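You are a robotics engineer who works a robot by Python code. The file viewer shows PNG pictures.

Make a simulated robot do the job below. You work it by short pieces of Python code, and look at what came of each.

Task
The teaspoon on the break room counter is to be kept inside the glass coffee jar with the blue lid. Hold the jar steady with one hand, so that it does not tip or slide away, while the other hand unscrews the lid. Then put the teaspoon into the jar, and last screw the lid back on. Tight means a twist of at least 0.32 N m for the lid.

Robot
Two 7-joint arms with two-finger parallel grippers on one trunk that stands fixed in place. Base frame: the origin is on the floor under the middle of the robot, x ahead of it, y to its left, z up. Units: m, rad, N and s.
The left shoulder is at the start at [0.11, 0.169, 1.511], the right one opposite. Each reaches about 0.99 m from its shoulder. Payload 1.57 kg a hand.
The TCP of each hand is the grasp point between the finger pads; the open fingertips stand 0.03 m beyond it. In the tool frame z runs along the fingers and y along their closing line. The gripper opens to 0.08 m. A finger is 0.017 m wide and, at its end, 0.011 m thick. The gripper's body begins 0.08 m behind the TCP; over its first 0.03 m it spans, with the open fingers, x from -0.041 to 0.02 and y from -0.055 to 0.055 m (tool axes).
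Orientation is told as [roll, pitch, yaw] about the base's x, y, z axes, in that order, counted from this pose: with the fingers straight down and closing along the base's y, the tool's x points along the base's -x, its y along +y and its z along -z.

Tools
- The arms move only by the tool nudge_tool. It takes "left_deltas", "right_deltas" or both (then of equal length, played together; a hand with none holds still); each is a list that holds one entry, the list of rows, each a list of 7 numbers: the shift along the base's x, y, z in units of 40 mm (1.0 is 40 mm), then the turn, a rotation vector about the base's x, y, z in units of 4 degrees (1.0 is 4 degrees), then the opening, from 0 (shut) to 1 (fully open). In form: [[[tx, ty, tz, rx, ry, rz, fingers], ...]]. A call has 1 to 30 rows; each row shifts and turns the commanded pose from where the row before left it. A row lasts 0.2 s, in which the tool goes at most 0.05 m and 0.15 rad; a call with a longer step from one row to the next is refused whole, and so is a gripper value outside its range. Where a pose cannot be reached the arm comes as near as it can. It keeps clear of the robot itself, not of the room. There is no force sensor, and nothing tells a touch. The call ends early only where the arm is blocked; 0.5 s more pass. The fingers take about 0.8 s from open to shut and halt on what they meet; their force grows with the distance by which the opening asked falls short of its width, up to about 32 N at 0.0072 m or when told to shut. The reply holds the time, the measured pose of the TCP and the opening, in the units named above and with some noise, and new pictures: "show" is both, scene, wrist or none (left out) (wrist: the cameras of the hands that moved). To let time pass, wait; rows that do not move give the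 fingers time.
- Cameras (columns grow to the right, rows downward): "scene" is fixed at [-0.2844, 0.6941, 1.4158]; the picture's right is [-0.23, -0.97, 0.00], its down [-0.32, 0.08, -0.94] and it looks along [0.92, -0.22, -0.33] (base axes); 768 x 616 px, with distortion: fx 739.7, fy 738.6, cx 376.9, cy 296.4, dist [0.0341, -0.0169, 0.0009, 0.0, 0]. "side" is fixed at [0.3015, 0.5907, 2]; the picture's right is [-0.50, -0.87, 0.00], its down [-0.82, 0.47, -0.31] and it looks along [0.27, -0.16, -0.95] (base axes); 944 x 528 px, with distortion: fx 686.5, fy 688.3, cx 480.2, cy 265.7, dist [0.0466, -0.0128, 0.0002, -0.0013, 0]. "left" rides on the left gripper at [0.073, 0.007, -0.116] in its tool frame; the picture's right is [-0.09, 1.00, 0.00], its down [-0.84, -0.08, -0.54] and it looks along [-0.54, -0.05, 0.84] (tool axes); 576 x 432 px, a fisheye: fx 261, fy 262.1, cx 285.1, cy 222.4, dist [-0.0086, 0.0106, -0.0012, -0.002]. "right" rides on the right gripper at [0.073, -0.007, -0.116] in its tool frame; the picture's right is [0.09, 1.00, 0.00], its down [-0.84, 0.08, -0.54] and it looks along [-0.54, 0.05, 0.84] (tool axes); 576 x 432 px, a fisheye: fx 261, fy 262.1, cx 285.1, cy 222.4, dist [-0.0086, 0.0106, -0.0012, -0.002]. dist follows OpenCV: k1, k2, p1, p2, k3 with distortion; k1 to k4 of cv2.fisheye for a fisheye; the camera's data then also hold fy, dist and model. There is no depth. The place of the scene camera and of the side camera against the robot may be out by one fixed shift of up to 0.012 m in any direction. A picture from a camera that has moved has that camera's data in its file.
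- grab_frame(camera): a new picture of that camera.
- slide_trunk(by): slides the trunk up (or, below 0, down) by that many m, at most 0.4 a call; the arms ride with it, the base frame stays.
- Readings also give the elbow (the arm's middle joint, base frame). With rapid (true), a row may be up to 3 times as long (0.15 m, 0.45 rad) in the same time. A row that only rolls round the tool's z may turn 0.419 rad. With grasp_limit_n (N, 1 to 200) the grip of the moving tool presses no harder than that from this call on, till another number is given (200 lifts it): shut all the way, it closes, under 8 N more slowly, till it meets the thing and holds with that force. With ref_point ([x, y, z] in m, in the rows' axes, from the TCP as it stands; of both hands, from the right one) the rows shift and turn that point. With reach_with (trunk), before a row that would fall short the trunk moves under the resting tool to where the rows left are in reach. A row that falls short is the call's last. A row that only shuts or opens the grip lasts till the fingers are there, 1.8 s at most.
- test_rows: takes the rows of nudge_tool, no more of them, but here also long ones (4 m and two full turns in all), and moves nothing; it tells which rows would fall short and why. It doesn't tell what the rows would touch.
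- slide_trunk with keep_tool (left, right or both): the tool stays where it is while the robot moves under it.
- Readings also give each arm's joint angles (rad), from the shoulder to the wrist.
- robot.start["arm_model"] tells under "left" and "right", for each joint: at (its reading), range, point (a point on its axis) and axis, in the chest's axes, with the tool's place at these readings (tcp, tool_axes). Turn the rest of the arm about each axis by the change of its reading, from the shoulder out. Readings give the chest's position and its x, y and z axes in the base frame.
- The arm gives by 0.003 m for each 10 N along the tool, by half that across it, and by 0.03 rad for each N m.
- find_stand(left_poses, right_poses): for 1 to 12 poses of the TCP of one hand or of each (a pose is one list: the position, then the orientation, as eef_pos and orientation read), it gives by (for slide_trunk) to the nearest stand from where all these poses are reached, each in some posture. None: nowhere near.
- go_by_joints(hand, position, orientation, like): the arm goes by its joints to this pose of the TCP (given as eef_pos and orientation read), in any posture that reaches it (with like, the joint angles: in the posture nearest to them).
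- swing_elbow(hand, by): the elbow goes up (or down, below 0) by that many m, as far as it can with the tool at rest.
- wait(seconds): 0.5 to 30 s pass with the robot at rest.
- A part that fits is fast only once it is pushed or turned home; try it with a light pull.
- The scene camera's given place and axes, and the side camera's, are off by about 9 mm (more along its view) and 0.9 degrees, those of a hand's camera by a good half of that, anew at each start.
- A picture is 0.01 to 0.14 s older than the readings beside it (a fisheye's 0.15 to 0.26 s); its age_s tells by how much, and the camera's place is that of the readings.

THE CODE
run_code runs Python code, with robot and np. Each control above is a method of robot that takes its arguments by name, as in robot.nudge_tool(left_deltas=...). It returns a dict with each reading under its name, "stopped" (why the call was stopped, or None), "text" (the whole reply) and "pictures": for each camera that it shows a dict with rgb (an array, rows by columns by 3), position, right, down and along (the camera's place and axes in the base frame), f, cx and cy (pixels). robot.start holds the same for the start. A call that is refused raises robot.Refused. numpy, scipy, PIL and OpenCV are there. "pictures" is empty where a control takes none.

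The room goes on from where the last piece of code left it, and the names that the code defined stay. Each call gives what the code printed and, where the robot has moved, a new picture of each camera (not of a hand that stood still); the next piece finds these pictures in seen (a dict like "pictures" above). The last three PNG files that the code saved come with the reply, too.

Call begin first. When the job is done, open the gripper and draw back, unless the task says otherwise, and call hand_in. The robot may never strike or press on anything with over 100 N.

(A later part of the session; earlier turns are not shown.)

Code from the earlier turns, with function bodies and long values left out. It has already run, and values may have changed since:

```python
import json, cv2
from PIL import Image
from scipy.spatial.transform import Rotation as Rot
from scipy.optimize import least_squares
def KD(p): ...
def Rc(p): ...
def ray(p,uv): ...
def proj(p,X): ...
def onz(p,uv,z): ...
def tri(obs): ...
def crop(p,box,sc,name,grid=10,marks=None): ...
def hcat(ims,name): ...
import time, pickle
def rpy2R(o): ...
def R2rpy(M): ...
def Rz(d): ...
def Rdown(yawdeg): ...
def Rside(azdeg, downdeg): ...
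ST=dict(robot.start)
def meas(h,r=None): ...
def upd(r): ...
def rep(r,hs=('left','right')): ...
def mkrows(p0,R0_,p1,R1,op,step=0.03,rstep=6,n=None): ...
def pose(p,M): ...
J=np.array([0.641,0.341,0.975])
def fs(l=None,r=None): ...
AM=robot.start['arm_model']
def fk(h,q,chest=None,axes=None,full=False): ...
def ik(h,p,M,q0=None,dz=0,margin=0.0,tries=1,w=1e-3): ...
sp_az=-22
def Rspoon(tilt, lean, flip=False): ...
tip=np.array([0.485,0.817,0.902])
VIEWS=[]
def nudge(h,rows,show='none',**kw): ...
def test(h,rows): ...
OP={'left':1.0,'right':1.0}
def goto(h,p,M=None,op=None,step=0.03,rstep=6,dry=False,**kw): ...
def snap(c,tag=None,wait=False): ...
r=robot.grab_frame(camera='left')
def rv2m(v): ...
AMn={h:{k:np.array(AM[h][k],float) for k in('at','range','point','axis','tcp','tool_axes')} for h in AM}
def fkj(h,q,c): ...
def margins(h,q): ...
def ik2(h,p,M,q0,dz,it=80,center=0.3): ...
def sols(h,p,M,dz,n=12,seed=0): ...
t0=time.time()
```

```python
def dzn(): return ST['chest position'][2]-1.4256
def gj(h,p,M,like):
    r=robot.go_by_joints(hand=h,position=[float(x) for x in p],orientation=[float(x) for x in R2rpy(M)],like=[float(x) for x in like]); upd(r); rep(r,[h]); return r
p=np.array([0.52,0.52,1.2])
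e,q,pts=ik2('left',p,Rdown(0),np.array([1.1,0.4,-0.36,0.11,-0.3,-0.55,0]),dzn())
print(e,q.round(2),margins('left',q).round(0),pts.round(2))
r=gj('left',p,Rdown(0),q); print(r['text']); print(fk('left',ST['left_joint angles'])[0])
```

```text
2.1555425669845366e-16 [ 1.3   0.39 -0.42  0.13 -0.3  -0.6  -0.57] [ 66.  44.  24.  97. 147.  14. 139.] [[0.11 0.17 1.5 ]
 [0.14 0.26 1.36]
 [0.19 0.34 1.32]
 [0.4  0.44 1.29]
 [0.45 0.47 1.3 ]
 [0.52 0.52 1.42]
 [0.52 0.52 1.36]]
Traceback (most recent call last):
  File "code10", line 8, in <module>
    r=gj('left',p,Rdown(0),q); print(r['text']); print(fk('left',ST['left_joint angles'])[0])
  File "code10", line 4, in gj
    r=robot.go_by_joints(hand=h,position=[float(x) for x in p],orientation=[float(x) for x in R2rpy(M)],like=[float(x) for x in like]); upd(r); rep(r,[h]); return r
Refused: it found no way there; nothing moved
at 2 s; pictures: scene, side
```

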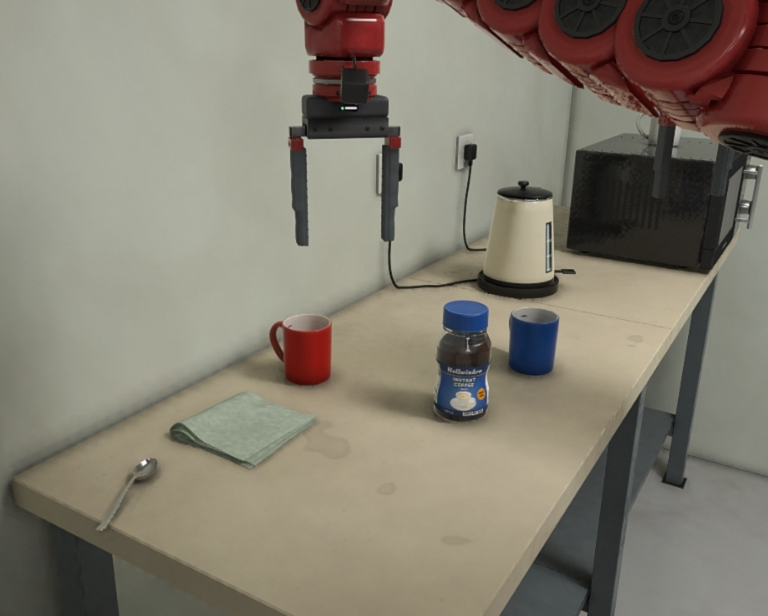

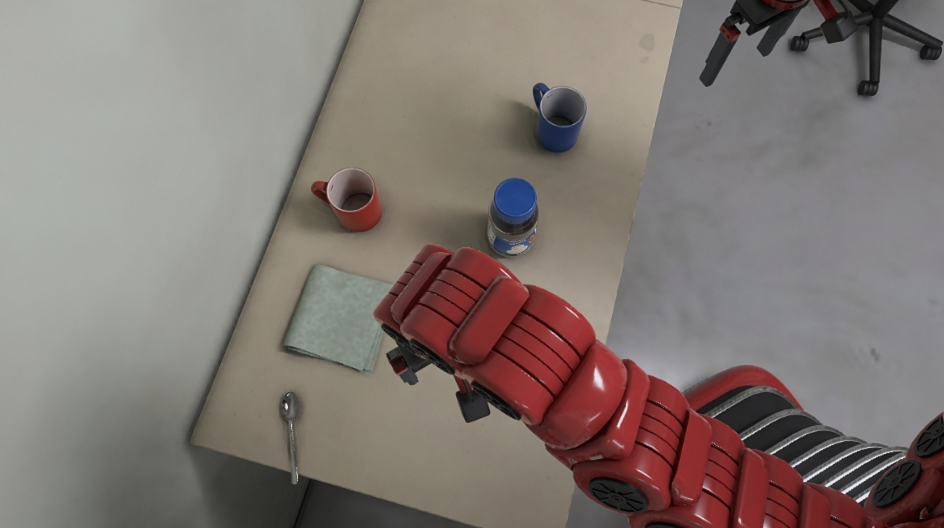

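```python
def chest(): return np.array(ST['chest position'])+np.array([0.002,0.001,0])
def wall(P): return 1.081-(0.705*P[0]+0.709*P[1])
def showpath(h,qs,n=4):
    for a,b in zip(qs[:-1],qs[1:]):
        for s in np.linspace(0,1,n+1)[1:]:
            q=np.array(a)*(1-s)+np.array(b)*s;P,M,_,pts=fkj(h,q,chest())
            print(q.round(2),'tcp',P.round(2),'z',M[:,2].round(2),'wall',round(wall(P+0.03*M[:,2]),2),'elb',pts[3].round(2),'wr',pts[5].round(2))
        print()
q0=np.array(ST['left_joint angles'])
qa=np.array([1.9,0.45,-0.5,0.33,-2.7,0.08,2.7])
qb=np.array([1.9,0.45,-0.5,0.33,-0.3,-0.08,0.3])
qc=np.array([1.3,0.39,-0.42,0.13,-0.3,-0.6,-0.57])
showpath('left',[q0,qa,qb,qc])
```

```text
[ 1.88  0.6  -0.6   0.16 -2.72  0.54  2.72] tcp [0.57 0.62 1.3 ] z [ 0.6   0.17 -0.78] wall 0.23 elb [0.27 0.5  1.43] wr [0.44 0.58 1.47]
[ 1.88  0.55 -0.56  0.21 -2.71  0.38  2.71] tcp [0.6  0.68 1.43] z [ 0.91  0.36 -0.23] wall 0.15 elb [0.25 0.52 1.4 ] wr [0.41 0.6  1.48]
[ 1.89  0.5  -0.53  0.27 -2.71  0.23  2.71] tcp [0.53 0.73 1.57] z [0.78 0.49 0.4 ] wall 0.16 elb [0.24 0.53 1.37] wr [0.37 0.63 1.48]
[ 1.9   0.45 -0.5   0.33 -2.7   0.08  2.7 ] tcp [0.38 0.75 1.65] z [0.3  0.47 0.83] wall 0.27 elb [0.22 0.54 1.34] wr [0.32 0.64 1.47]

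[ 1.9   0.45 -0.5   0.33 -2.1   0.04  2.1 ] tcp [0.37 0.67 1.69] z [0.2  0.37 0.91] wall 0.33 elb [0.22 0.54 1.34] wr [0.33 0.59 1.49]
[ 1.9   0.45 -0.5   0.33 -1.5   0.    1.5 ] tcp [0.32 0.63 1.71] z [0.08 0.39 0.92] wall 0.39 elb [0.22 0.54 1.34] wr [0.3  0.55 1.51]
[ 1.9   0.45 -0.5   0.33 -0.9  -0.04  0.9 ] tcp [0.27 0.63 1.71] z [0.06 0.5  0.87] wall 0.43 elb [0.22 0.54 1.34] wr [0.26 0.53 1.53]
[ 1.9   0.45 -0.5   0.33 -0.3  -0.08  0.3 ] tcp [0.24 0.66 1.7 ] z [0.17 0.58 0.8 ] wall 0.43 elb [0.22 0.54 1.34] wr [0.2  0.53 1.53]

[ 1.75  0.44 -0.48  0.28 -0.3  -0.21  0.08] tcp [0.38 0.74 1.58] z [0.46 0.83 0.3 ] wall 0.27 elb [0.27 0.53 1.33] wr [0.28 0.56 1.52]
[ 1.6   0.42 -0.46  0.23 -0.3  -0.34 -0.13] tcp [0.49 0.72 1.43] z [ 0.59  0.74 -0.31] wall 0.2 elb [0.32 0.51 1.31] wr [0.36 0.56 1.49]
[ 1.45  0.4  -0.44  0.18 -0.3  -0.47 -0.35] tcp [0.53 0.64 1.29] z [ 0.44  0.4  -0.81] wall 0.23 elb [0.36 0.48 1.3 ] wr [0.44 0.55 1.46]
[ 1.3   0.39 -0.42  0.13 -0.3  -0.6  -0.57] tcp [0.52 0.52 1.2 ] z [ 0.01  0.   -1.  ] wall 0.35 elb [0.4  0.44 1.29] wr [0.52 0.52 1.42]
at 2 s; pictures: none, as the robot has not moved
```

```python
def gq(h,q):
    P,M,_,pts=fkj(h,np.array(q),chest()); return gj(h,P,M,q)
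for q in [(q0+qa)/2,qa,qb,(qb+qc)/2,qc]:
    try: gq('left',q)
    except robot.Refused as e: print('refused',e); break
print(fk('left',ST['left_joint angles'])[0])
```

```text
refused it found no way there; nothing moved
[0.45217427 0.55182877 1.23177002]
at 2 s; pictures: scene, side
```

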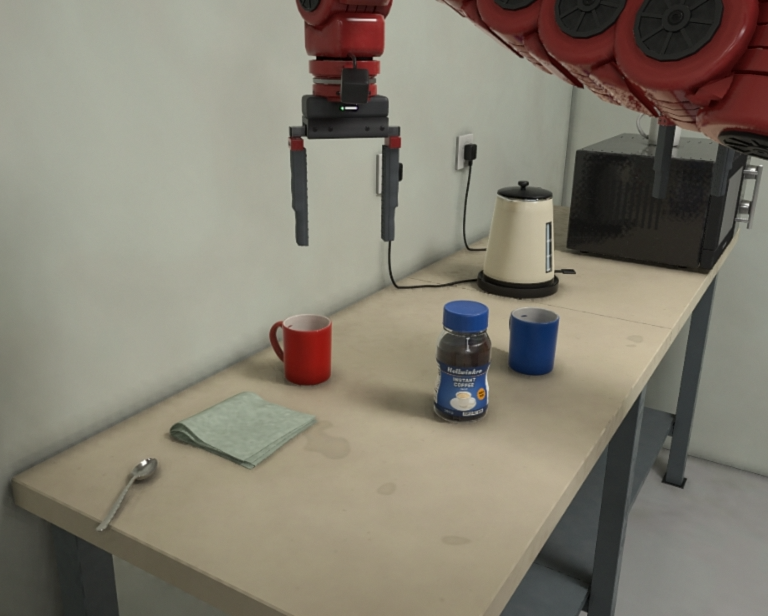

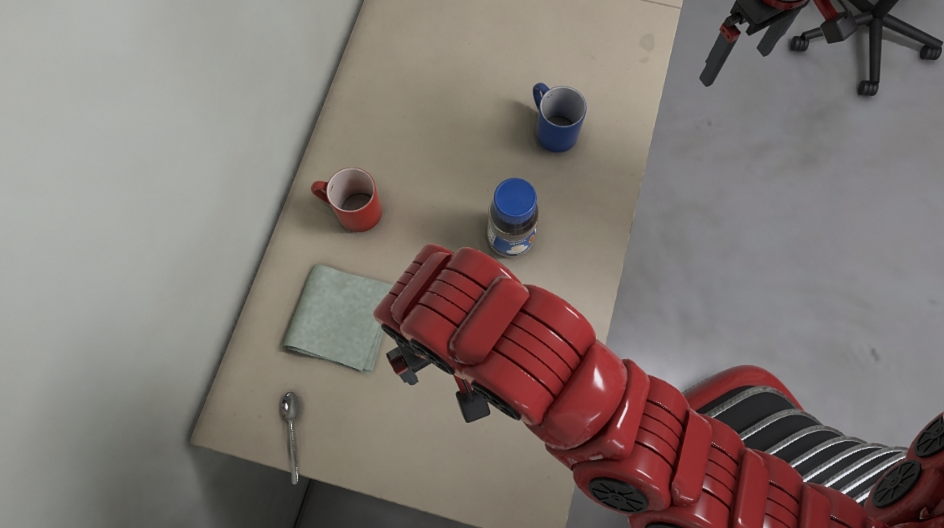

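```python
def qrows(h,q1,n):
    qs=np.array(ST[h+'_joint angles']);p0,M0=meas(h);rows=[]
    for s in np.linspace(0,1,n+1)[1:]:
        P,M,_,_=fkj(h,qs*(1-s)+np.array(q1)*s,chest())
        M=Rot.from_matrix(M).as_matrix()
        rows+=mkrows(p0,M0,P,M,OP[h],step=0.045,rstep=8);p0,M0=P,M
    return rows
rows=qrows('left',q0*0.7+qa*0.3,8);print(len(rows),test('left',rows))
```

```text
8 every row is in reach
at 2 s; pictures: scene, side
```

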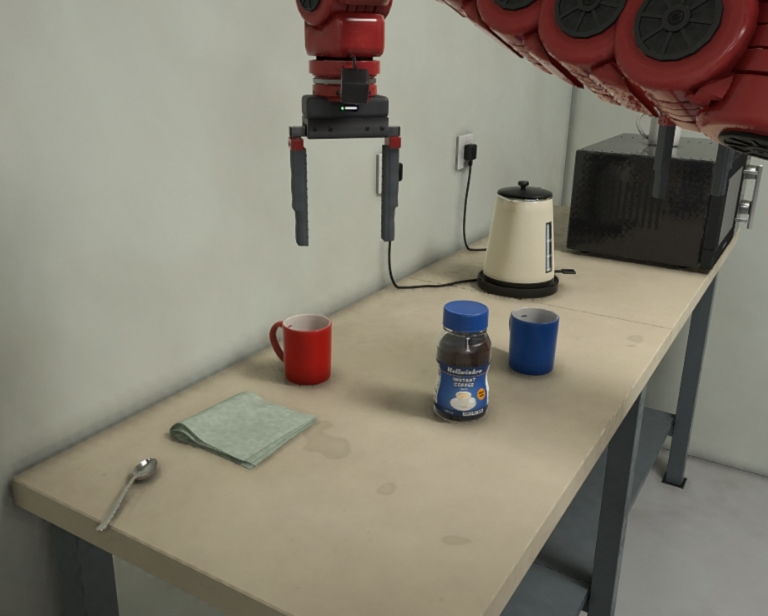

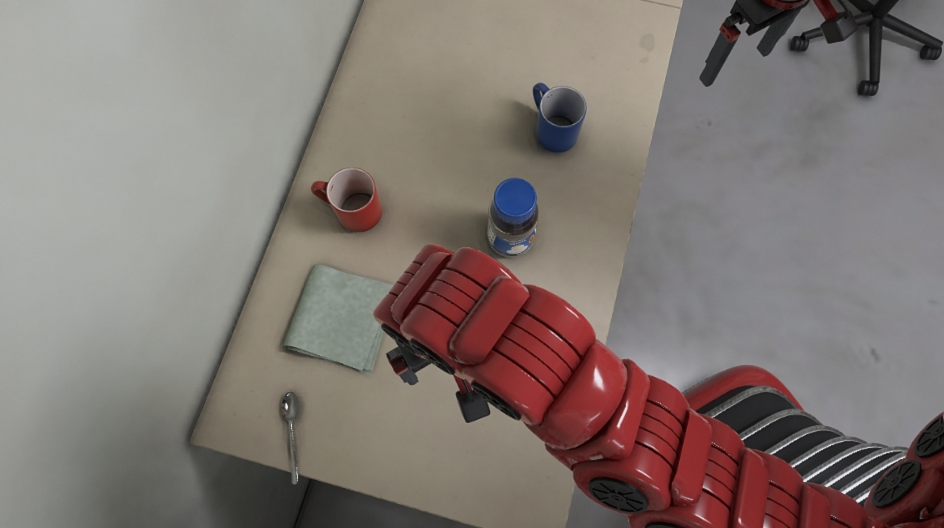

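```python
r=nudge('left',rows);rep(r,['left']);print(fk('left',ST['left_joint angles'])[0],ST['chest position'])
rows=qrows('left',qa,18);print(len(rows),test('left',rows))
```

```text
left pos [0.5782, 0.6261, 1.3214] rpy [14.5, -44.06, -3.84] open 0.08 q [1.974, 0.6, -0.641, 0.136, -2.684, 0.459, 2.672] elb [0.2489, 0.4878, 1.4235]
t 4.0 stopped None
[0.56527385 0.62447145 1.28636797] [0.0032, 0.002, 1.4065]
18 left hand would fall short: row 1 (row 1: joint 3, 5 at its end (1 is at the shoulder); short by 0.011 m and 0.087 rad; another posture of the arm reaches the last pose; with reach_with the robot looks for a place from which the rows are in reach)
at 4 s; pictures: scene, left, side
```

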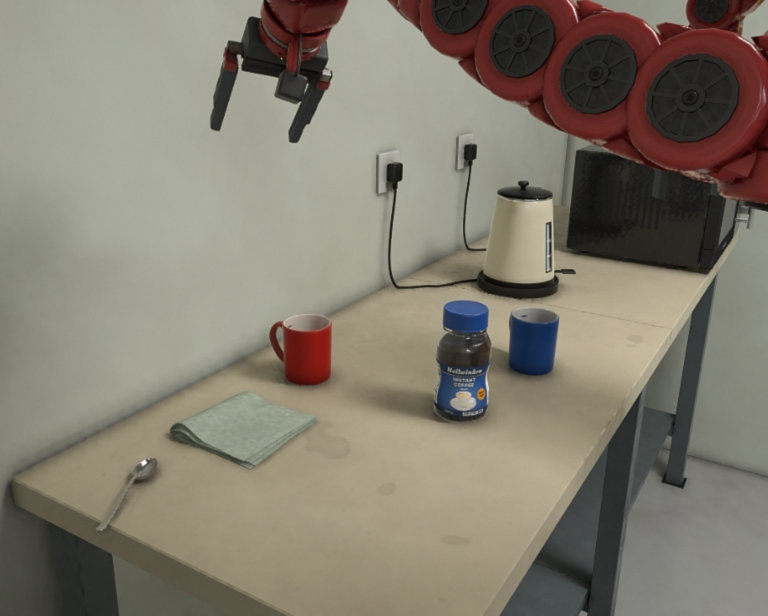

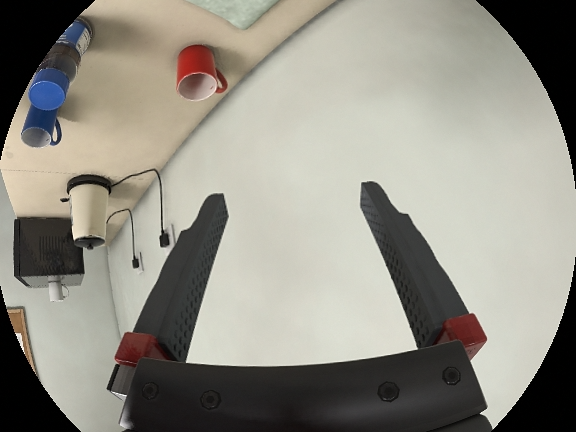

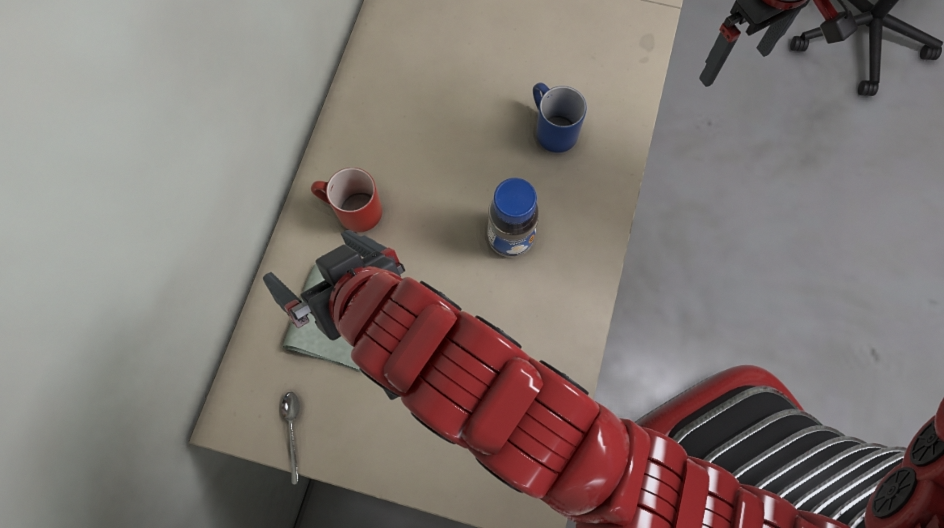

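```python
def build(h,Ls=0.0575):
    m=AMn[h];N=np.round(np.linalg.norm(m['axis'],axis=1)).astype(int);u=m['axis']/np.linalg.norm(m['axis'],axis=1)[:,None]
    tz=m['tool_axes'][2]
    dout={5:tz}
    d=rv2m(-u[5]*m['at'][5]*3)@tz; dout[3]=d
    d=rv2m(-u[3]*m['at'][3]*4)@d; dout[2]=d
    d=rv2m(-u[2]*m['at'][2]*2)@d; dout[1]=d
    d=rv2m(-u[1]*m['at'][1]*3)@d; print(h,'first dir',d.round(3))
    sub=[]
    for i in range(7):
        pts=[m['point'][i]]
        for k in range(1,N[i]):
            pts.append(pts[-1]-Ls*(rv2m(-u[i]*m['at'][i]*k)@dout[i]))
        for p in pts[::-1]: sub.append((i,p,u[i]))
    print(np.round([np.linalg.norm(a[1]-b[1]) for a,b in zip(sub[:-1],sub[1:])],4))
    return sub
SUB={h:build(h) for h in AMn}
LAST=[0,3,5,9,10,13,14]
def fkj(h,q,c,allp=False):
    m=AMn[h];Rr=np.eye(3);t=np.zeros(3);pts=[];ax=[];idx=[]
    for i,p,u in SUB[h]:
        pts.append(Rr@p+t+c);ax.append(Rr@u);idx.append(i)
        Ri=rv2m(u*(q[i]-m['at'][i]));t=t+Rr@(p-Ri@p);Rr=Rr@Ri
    P=Rr@m['tcp']+t+c;M=Rr@m['tool_axes'].T
    pts=np.array(pts);ax=np.array(ax);Js=np.vstack([np.cross(ax,P-pts).T,ax.T]);Jm=np.zeros((6,7))
    for k,i in enumerate(idx): Jm[:,i]+=Js[:,k]
    return P,M,Jm,(pts if allp else pts[LAST])
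for h in('left','right'):
    P,M,_,pts=fkj(h,np.array(ST[h+'_joint angles']),chest());print(P.round(4),ST[h+'_eef_pos'],np.degrees(R2rpy(M)).round(1),pts[3].round(3),ST[h+'_elbow'])
for dz in (0,-0.1,-0.15,-0.2,-0.25,-0.3):
    print('dz',dz)
    o,e=sols('left',[0.641,0.341,1.065],Rdown(0),dz,n=8)
    for m,q,pts in o[:4]: print('  L',round(m,1),q.round(2),pts[3].round(2))
    if not o: print('  L none',e)
    o,e=sols('right',J,Rside(45,15),dz,n=8)
    for m,q,pts in o[:3]: print('  R',round(m,1),q.round(2),pts[3].round(2))
    if not o: print('  R none',e)
```

```text
left first dir [ 0.003  0.001 -1.   ]
[0.0851 0.0575 0.0575 0.0577 0.0575 0.0579 0.0575 0.0575 0.0575 0.0576
 0.0546 0.0575 0.0575 0.06  ]
right first dir [ 0.003  0.001 -1.   ]
[0.0851 0.0575 0.0575 0.0576 0.0575 0.0578 0.0575 0.0575 0.0575 0.0575
 0.0546 0.0575 0.0575 0.06  ]
[0.5765 0.6258 1.3286] [0.5782, 0.6261, 1.3214] [ 14.6 -44.6  -3.9] [0.246 0.487 1.423] [0.2489, 0.4878, 1.4235]
[0.6048 0.0382 1.2376] [0.6066, 0.0381, 1.2331] [ 0.3 -0.2 -0.1] [ 0.465 -0.094  1.45 ] [0.4623, -0.0938, 1.4495]
dz 0
  L 10.8 [ 1.1   0.44 -0.53  0.09 -0.22 -0.61 -0.1 ] [0.45 0.32 1.32]
  L 10.4 [-0.48  0.45  0.54  0.08  0.19 -0.6  -0.54] [0.47 0.24 1.32]
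  L 3.9 [-0.38  0.4   0.5   0.16 -2.79  0.65  2.7 ] [0.47 0.26 1.3 ]
  L 0.7 [-0.38  0.63  0.51 -0.12  2.85  0.43  2.62] [0.49 0.25 1.4 ]
  R 51.5 [-1.08  0.28  0.18  0.06 -0.2   0.07 -2.71] [0.34 0.06 1.12]
  R 0.0 [-0.83  0.27  0.04  0.1   2.86 -0.04  0.33] [0.34 0.05 1.11]
dz -0.1
  L 8.6 [ 1.14  0.57 -0.54  0.06  0.14 -0.63 -0.02] [0.45 0.34 1.31]
  L 8.5 [-0.51  0.57  0.54  0.06 -0.14 -0.63 -0.61] [0.48 0.23 1.31]
  L 1.0 [-0.51  0.64  0.55 -0.    2.83  0.57  2.54] [0.48 0.23 1.34]
  R 36.5 [-1.2   0.22  0.31  0.22  0.35 -0.11 -3.  ] [0.34 0.03 1.04]
  R 18.9 [-1.49  0.21  0.46  0.15 -2.37  0.07 -0.08] [0.33 0.04 1.06]
  R 15.1 [ 0.05  0.22 -0.5   0.12  2.41  0.06  0.01] [0.34 0.03 1.06]
dz -0.15
  L 3.3 [ 1.1   0.61 -0.5   0.07  0.24 -0.66 -0.01] [0.45 0.34 1.29]
  L 3.3 [-0.47  0.61  0.5   0.07 -0.24 -0.66 -0.62] [0.48 0.23 1.29]
  L 0.0 [-0.48  0.65  0.51  0.03  2.81  0.63  2.53] [0.48 0.23 1.31]
  R 31.0 [-1.22  0.21  0.36  0.27  0.37 -0.17 -2.94] [0.35 0.02 1.01]
  R 14.2 [-1.4   0.21  0.47  0.22 -2.61  0.14  0.2 ] [0.35 0.03 1.02]
  R 12.2 [-0.03  0.2  -0.51  0.2   2.65  0.13 -0.3 ] [0.32 0.05 1.03]
dz -0.2
  L none 0.006922902090830717
  R 29.2 [-1.19  0.22  0.37  0.3   0.39 -0.22 -2.93] [0.36 0.03 0.98]
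  R 12.7 [-1.32  0.22  0.46  0.27 -2.64  0.2   0.23] [0.36 0.02 0.99]
  R 9.4 [-0.16  0.22 -0.49  0.27  2.7   0.2  -0.32] [0.32 0.06 0.99]
dz -0.25
  L none 0.042026966596366955
  R 28.9 [-1.15  0.25  0.38  0.33  0.41 -0.28 -2.94] [0.37 0.03 0.96]
  R 12.8 [-1.26  0.24  0.46  0.31 -2.64  0.26  0.22] [0.36 0.03 0.96]
  R 9.6 [-0.24  0.24 -0.47  0.3   2.69  0.26 -0.29] [0.32 0.07 0.97]
dz -0.3
  L none 0.07472071146596722
  R 29.4 [-1.12  0.28  0.37  0.35  0.42 -0.33 -2.97] [0.37 0.04 0.93]
  R 13.0 [-1.22  0.27  0.45  0.33 -2.63  0.31  0.19] [0.37 0.03 0.94]
  R 10.2 [-0.28  0.27 -0.46  0.33  2.68  0.31 -0.25] [0.33 0.08 0.94]
at 4 s; pictures: none, as the robot has not moved
```

```python
for az in (30,40,50,60):
  for dn in (5,15,30):
    o,e=sols('right',J,Rside(az,dn),0,n=4)
    print(az,dn,fs([pose([0.641,0.341,1.065],Rdown(0))],[pose(J,Rside(az,dn))]),[(round(m),q.round(2).tolist(),pts[3].round(2).tolist()) for m,q,pts in o[:1]])
for z in (1.06,1.1,1.15):
  for dz in (0.06,0.03,0,-0.05,-0.1):
    e,q,pts=ik2('left',np.array([0.641,0.341,z]),Rdown(0),np.array([1.1,0.44,-0.53,0.09,-0.22,-0.61,-0.1]),dz)
    print(z,dz,round(e,4),margins('left',q).round(0))
q0=np.array(ST['left_joint angles'])
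qa=np.array([1.9,0.45,-0.5,0.25,-2.6,0.08,2.6])
qb=np.array([1.9,0.45,-0.5,0.25,-0.3,-0.08,0.3])
qc=np.array([1.45,0.45,-0.5,0.12,-0.3,-0.55,-0.4])
showpath('left',[q0,qa,qb,qc])
```

```text
30 5 by: -0.1 []
30 15 by: -0.1 [(60, [-0.91, 0.3, 0.01, 0.05, 1.12, 0.14, 2.17], [0.32, 0.09, 1.12])]
30 30 by: -0.1 [(37, [-1.28, 0.43, 0.25, -0.1, -2.12, -0.06, -0.76], [0.33, 0.14, 1.22])]
40 5 by: -0.1 []
40 15 by: -0.1 [(65, [-0.74, 0.27, -0.04, 0.09, 0.72, 0.06, 2.4], [0.33, 0.06, 1.11])]
40 30 by: -0.1 [(31, [-1.37, 0.34, 0.34, 0.01, -2.32, 0.05, -0.48], [0.33, 0.1, 1.18])]
50 5 by: -0.1 []
50 15 by: -0.1 [(64, [-0.74, 0.27, 0.02, 0.09, -0.9, 0.07, -2.27], [0.35, 0.04, 1.11])]
50 30 by: -0.1 [(37, [-1.15, 0.29, 0.26, 0.09, -2.22, 0.12, -0.68], [0.36, 0.06, 1.15])]
60 5 by: -0.1 []
60 15 by: -0.1 [(57, [-0.63, 0.31, 0.01, 0.03, -1.1, 0.16, -2.2], [0.39, 0.03, 1.13])]
60 30 by: -0.1 [(47, [-0.9, 0.31, 0.16, 0.09, -2.04, 0.17, -1.08], [0.38, 0.04, 1.15])]
1.06 0.06 0.0 [ 81.  38.  16.  80. 150.  24. 166.]
1.06 0.03 0.0 [ 78.  34.  12.  80. 153.  22. 167.]
1.06 0 0.0 [ 77.  29.  10.  80. 157.  19. 168.]
1.06 -0.05 0.0 [ 75.  21.   8.  80. 164.  14. 170.]
1.06 -0.1 0.0 [ 76.  13.  10.  82. 157.   9. 171.]
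1.1 0.06 0.0 [ 78.  32.  11.  80. 154.  21. 168.]
1.1 0.03 0.0 [ 76.  27.   9.  80. 159.  18. 169.]
1.1 0 0.0 [ 75.  22.   8.  80. 163.  15. 170.]
1.1 -0.05 0.0 [ 76.  15.   9.  82. 158.  10. 171.]
1.1 -0.1 0.0 [ 77.   8.  13.  84. 152.   5. 171.]
1.15 0.06 0.0 [ 76.  24.   9.  80. 161.  16. 169.]
1.15 0.03 0.0 [ 75.  19.   8.  81. 162.  13. 170.]
1.15 0 0.0 [ 76.  15.   9.  82. 158.  10. 171.]
1.15 -0.05 0.0 [ 77.   8.  13.  84. 152.   5. 171.]
1.15 -0.1 0.0 [ 81.   1.  19.  84. 146.   0. 171.]
[ 1.96  0.56 -0.61  0.16 -2.66  0.36  2.65] tcp [0.59 0.67 1.43] z [ 0.89  0.31 -0.35] wall 0.16 elb [0.24 0.5  1.41] wr [0.4 0.6 1.5]
[ 1.94  0.52 -0.57  0.19 -2.64  0.27  2.64] tcp [0.56 0.71 1.53] z [0.9  0.43 0.03] wall 0.15 elb [0.23 0.51 1.39] wr [0.37 0.62 1.52]
[ 1.92  0.49 -0.54  0.22 -2.62  0.17  2.62] tcp [0.49 0.76 1.6 ] z [0.76 0.54 0.37] wall 0.17 elb [0.21 0.52 1.37] wr [0.33 0.64 1.52]
[ 1.9   0.45 -0.5   0.25 -2.6   0.08  2.6 ] tcp [0.38 0.79 1.65] z [0.48 0.61 0.63] wall 0.23 elb [0.2  0.52 1.35] wr [0.28 0.66 1.52]

[ 1.9   0.45 -0.5   0.25 -2.03  0.04  2.03] tcp [0.36 0.77 1.68] z [0.39 0.55 0.74] wall 0.26 elb [0.2  0.52 1.35] wr [0.27 0.65 1.52]
[ 1.9   0.45 -0.5   0.25 -1.45  0.    1.45] tcp [0.33 0.78 1.69] z [0.28 0.59 0.76] wall 0.28 elb [0.2  0.52 1.35] wr [0.27 0.66 1.52]
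[ 1.9   0.45 -0.5   0.25 -0.88 -0.04  0.88] tcp [0.32 0.81 1.67] z [0.25 0.68 0.69] wall 0.26 elb [0.2  0.52 1.35] wr [0.27 0.66 1.52]
[ 1.9   0.45 -0.5   0.25 -0.3  -0.08  0.3 ] tcp [0.34 0.82 1.64] z [0.34 0.74 0.58] wall 0.23 elb [0.2  0.52 1.35] wr [0.27 0.66 1.51]

[ 1.79  0.45 -0.5   0.22 -0.3  -0.2   0.12] tcp [0.47 0.84 1.5 ] z [0.54 0.83 0.14] wall 0.12 elb [0.25 0.51 1.34] wr [0.35 0.67 1.47]
[ 1.67  0.45 -0.5   0.18 -0.3  -0.32 -0.05] tcp [0.56 0.8  1.34] z [ 0.6   0.73 -0.33] wall 0.09 elb [0.29 0.49 1.33] wr [0.43 0.65 1.41]
[ 1.56  0.45 -0.5   0.15 -0.3  -0.43 -0.23] tcp [0.59 0.71 1.2 ] z [ 0.48  0.49 -0.72] wall 0.14 elb [0.33 0.47 1.32] wr [0.49 0.61 1.36]
[ 1.45  0.45 -0.5   0.12 -0.3  -0.55 -0.4 ] tcp [0.57 0.6  1.09] z [ 0.18  0.23 -0.96] wall 0.24 elb [0.36 0.45 1.31] wr [0.53 0.56 1.3 ]
at 4 s; pictures: scene, side
```

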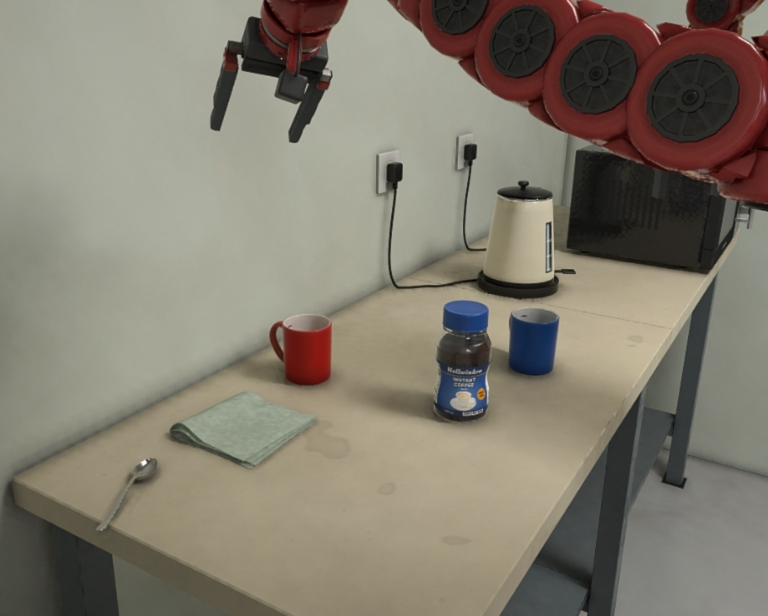

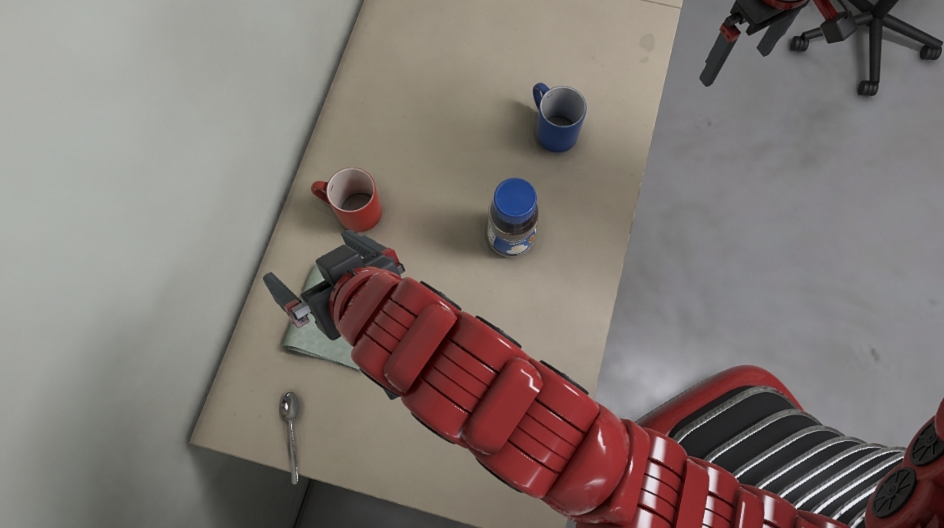

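```python
qa=np.array([2.05,0.42,-0.5,0.28,-2.6,0.10,2.6])
qb=np.array([2.05,0.42,-0.5,0.28,-0.3,-0.10,0.3])
qc=np.array([1.9,0.48,-0.5,0.22,-0.1,-0.42,0.1])
showpath('left',[qb,qc],3)
for q in [qa,qb,qc]:
    try: gq('left',q)
    except robot.Refused as e: print('refused',e); break
print(fkj('left',np.array(ST['left_joint angles']),chest())[0])
```

```text
[ 2.    0.44 -0.5   0.26 -0.23 -0.21  0.23] tcp [0.29 0.88 1.55] z [0.34 0.91 0.26] wall 0.22 elb [0.17 0.53 1.35] wr [0.22 0.69 1.49]
[ 1.95  0.46 -0.5   0.24 -0.17 -0.31  0.17] tcp [0.37 0.88 1.46] z [ 0.47  0.88 -0.09] wall 0.17 elb [0.19 0.53 1.36] wr [0.27 0.69 1.48]
[ 1.9   0.48 -0.5   0.22 -0.1  -0.42  0.1 ] tcp [0.42 0.84 1.37] z [ 0.52  0.73 -0.44] wall 0.16 elb [0.21 0.52 1.37] wr [0.31 0.68 1.47]

refused it found no way there; nothing moved
[0.5764534  0.6258338  1.32855668]
at 4 s; pictures: scene, side
```

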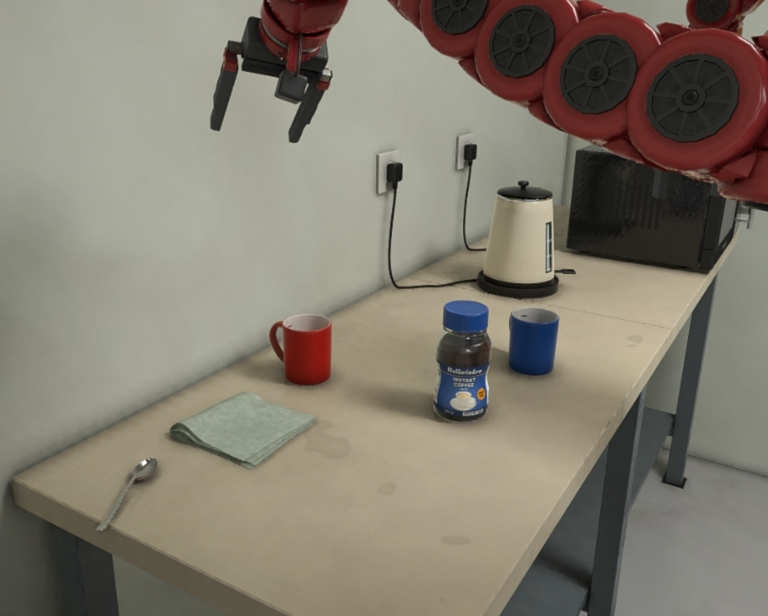

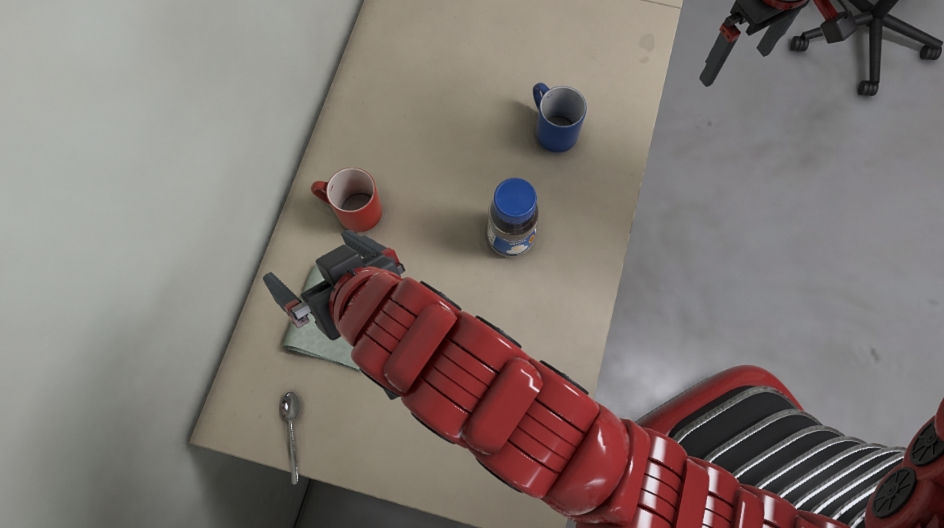

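```python
def qrows(h,q1,n):
    qs=np.array(ST[h+'_joint angles']);p0,M0,_,_=fkj(h,qs,chest());M0=Rot.from_matrix(M0).as_matrix();rows=[]
    for s in np.linspace(0,1,n+1)[1:]:
        P,M,_,_=fkj(h,qs*(1-s)+np.array(q1)*s,chest())
        M=Rot.from_matrix(M).as_matrix()
        rows+=mkrows(p0,M0,P,M,OP[h],step=0.045,rstep=8);p0,M0=P,M
    return rows
rows=qrows('left',qa,16);t=test('left',rows);print(len(rows),t)
if 'every row' in t:
    r=nudge('left',rows);rep(r,['left']);print(fkj('left',np.array(ST['left_joint angles']),chest())[0],ST['chest position'])
```

```text
16 every row is in reach
left pos [0.2596, 0.8186, 1.6428] rpy [-166.85, -48.7, -134.93] open 0.08 q [1.943, 0.415, -0.422, 0.304, -2.613, 0.12, 2.677] elb [0.149, 0.5325, 1.3286]
t 7.8 stopped None
[0.25537766 0.8171724  1.64441548] [0.0025, 0.0019, 1.4049]
at 8 s; pictures: scene, left, side
```

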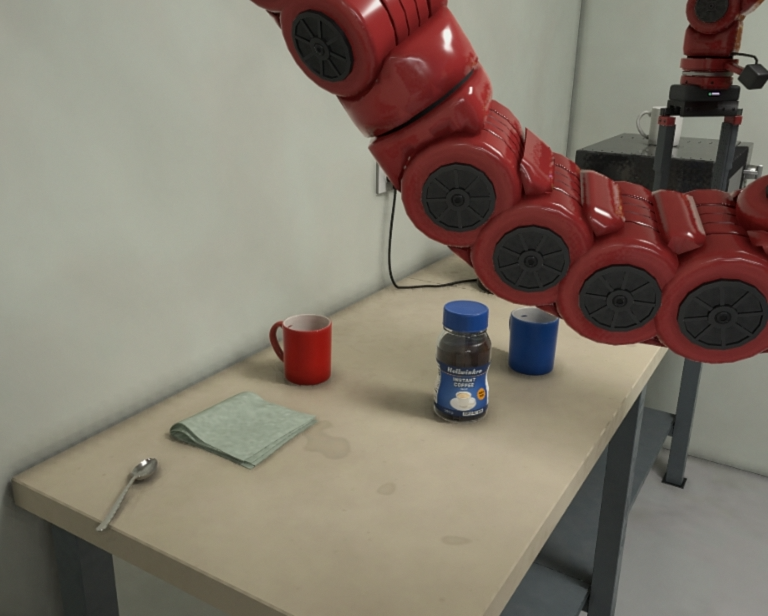

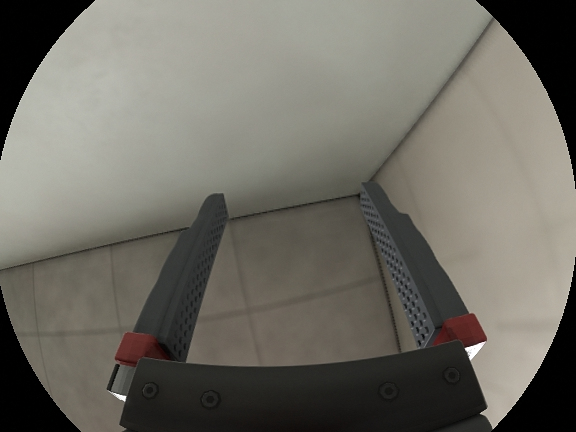

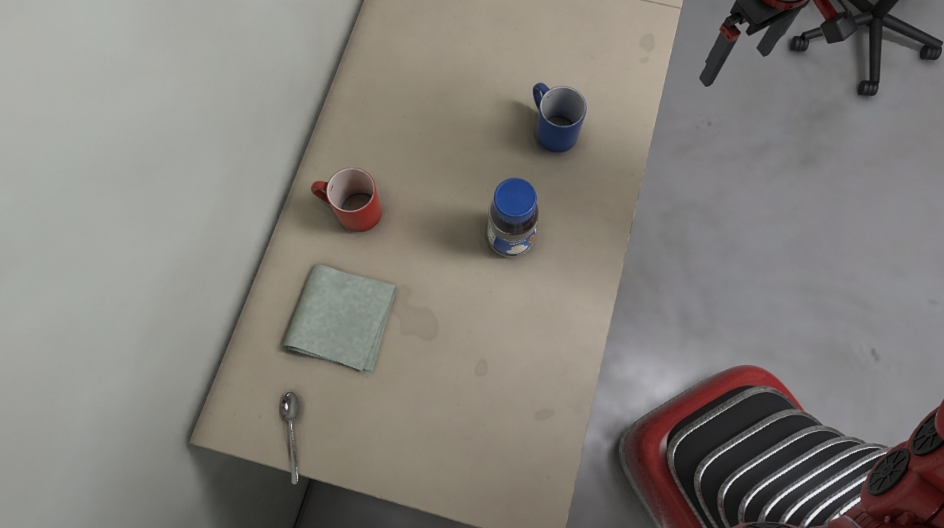

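```python
SD0=snap('side','clear');SC0=snap('scene','clear')
for q in [qb,qc]:
    try: gq('left',q)
    except robot.Refused as e: print('refused',e); break
print(fkj('left',np.array(ST['left_joint angles']),chest())[0])
```

```text
left pos [0.2067, 0.8516, 1.6232] rpy [-150.75, -49.22, -137.74] open 0.08 q [2.058, 0.422, -0.503, 0.279, -0.326, -0.101, 0.332] elb [0.1455, 0.526, 1.3385]
t 11.2 stopped None
left pos [0.42, 0.8405, 1.3713] rpy [-16.39, -62.74, 73.11] open 0.08 q [1.915, 0.48, -0.508, 0.222, -0.098, -0.421, 0.096] elb [0.2016, 0.5228, 1.3679]
t 13.3 stopped None
[0.42013747 0.83946653 1.37749759]
at 13 s; pictures: scene, left, side
```

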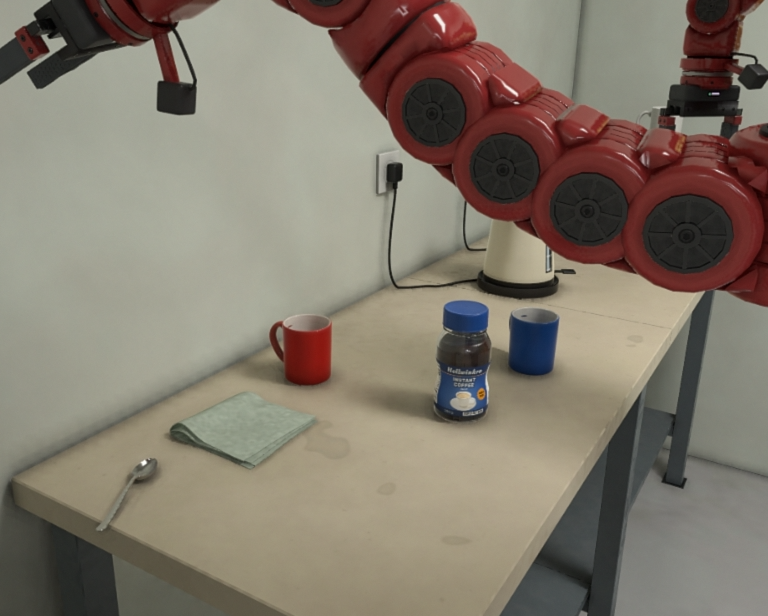

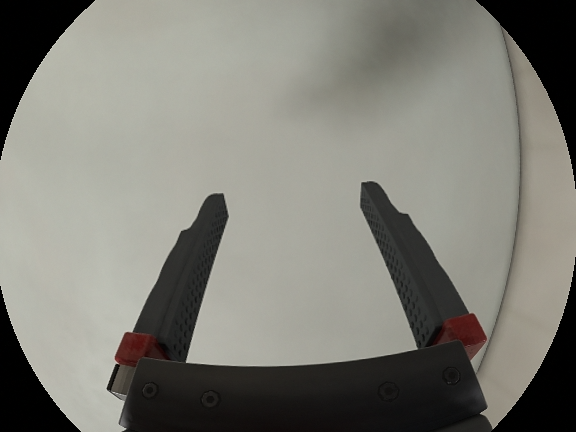

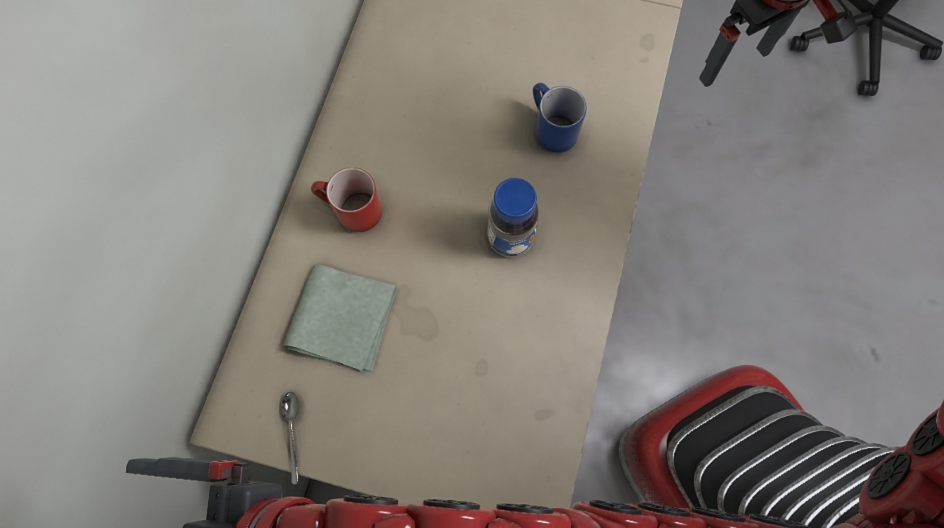

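```python
def qnow(h): return np.array(ST[h+'_joint angles'])
def gp(h,p,M,q0=None,show=True):
    e,q,pts=ik2(h,np.array(p,float),M,qnow(h) if q0 is None else np.array(q0),dzn())
    if show: print('ik',round(e,4),q.round(2),margins(h,q).round(0))
    return gj(h,p,M,q)
r=gp('left',[0.50,0.58,1.14],Rdown(0))
snap('left','v1',True)
print(goto('left',[0.63,0.36,1.14],Rdown(0),dry=True))
```

```text
ik 0.0 [ 1.58  0.57 -0.5   0.06  0.12 -0.62 -0.54] [ 51.  13.  14.  81. 157.  10. 141.]
left pos [0.4998, 0.5801, 1.1397] rpy [0.06, -0.17, 0.06] open 0.08 q [1.588, 0.583, -0.508, 0.061, 0.157, -0.632, -0.527] elb [0.3271, 0.4808, 1.3855]
t 15.1 stopped None
every row is in reach
at 16 s; pictures: scene, left, side
```

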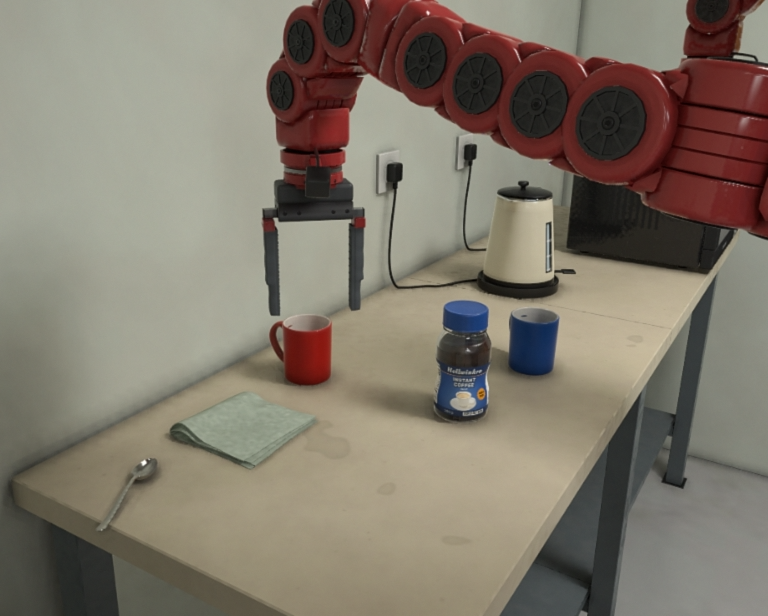

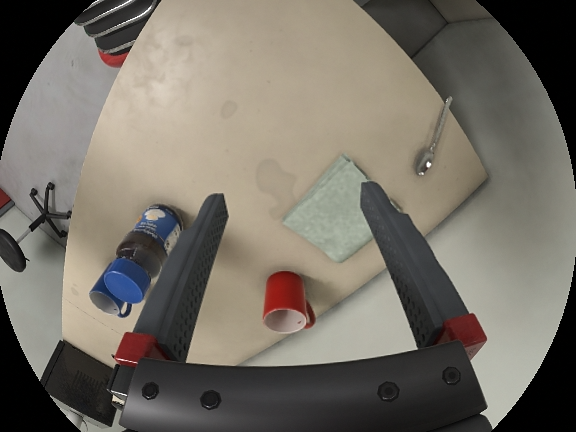

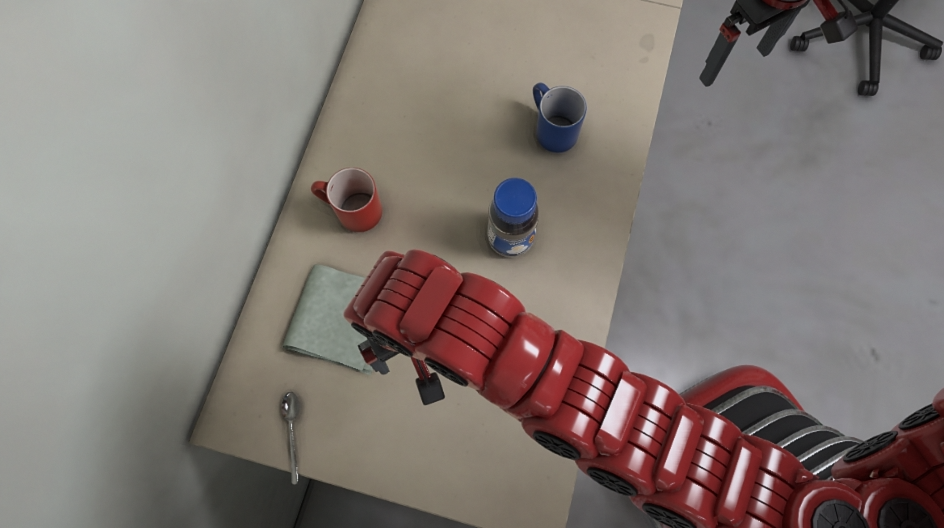

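```python
def gs(h,p,M,tag,**kw):
    t=goto(h,p,M,dry=True,**kw)
    if 'every row' not in t: print(tag,t); return None
    r=goto(h,p,M,**kw); v=snap(h,tag,True); print(tag,ST[h+'_eef_pos'],np.degrees(ST[h+'_orientation']).round(1),ST[h+'_joint angles'],round(dzn(),3)); return v
gs('left',[0.58,0.43,1.14],Rdown(0),'c0')
gs('left',[0.641,0.341,1.125],Rdown(0),'c1')
snap('scene','c1')
gs('left',[0.641,0.341,1.125],Rdown(60),'c2')
gs('left',[0.641,0.341,1.125],Rdown(120),'c3')
gs('left',[0.641,0.341,1.125],Rdown(0),'c4')
gs('left',[0.641,0.341,1.125],Rdown(-70),'c5')
gs('left',[0.641,0.341,1.125],Rdown(-140),'c6')
def sheet(vs,name,cols=3,sc=1):
    ims=[cv2.resize(v['rgb'],None,fx=sc,fy=sc) for v in vs]
    while len(ims)%cols: ims.append(np.zeros_like(ims[0]))
    Image.fromarray(np.vstack([np.hstack(ims[i:i+cols]) for i in range(0,len(ims),cols)])).save(name)
sheet([v for v in VIEWS if v['cam']=='left'][-6:],'a.png')
```

```text
c0 [0.5813, 0.4306, 1.1395] [-0.1 -0.1  0.1] [1.471, 0.565, -0.63, 0.08, 0.129, -0.641, -0.168] -0.022
c1 [0.6397, 0.3408, 1.1253] [-0.1  0.   0.1] [1.173, 0.565, -0.569, 0.049, 0.117, -0.604, -0.009] -0.012
c2 [0.6391, 0.3393, 1.1261] [ 0.2  0.2 59.9] [1.159, 0.56, -0.56, 0.054, 0.101, -0.611, 1.031] -0.012
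c3 [0.6434, 0.3427, 1.1247] [  0.    0.2 119.8] [1.152, 0.546, -0.555, 0.047, 0.065, -0.595, 2.063] 0.006
c4 [0.6402, 0.3415, 1.1248] [-0.3 -0.2 -0.1] [1.171, 0.565, -0.567, 0.028, 0.122, -0.578, -0.019] 0.006
c5 [0.6417, 0.3399, 1.1234] [ -0.1  -0.2 -69.8] [1.159, 0.569, -0.562, 0.026, 0.126, -0.576, -1.234] 0.006
c6 [0.6408, 0.3419, 1.1253] [   0.6   -0.2 -139.9] [1.169, 0.567, -0.564, 0.028, 0.127, -0.578, -2.464] 0.006
at 40 s; pictures: scene, left, side, a.png
```

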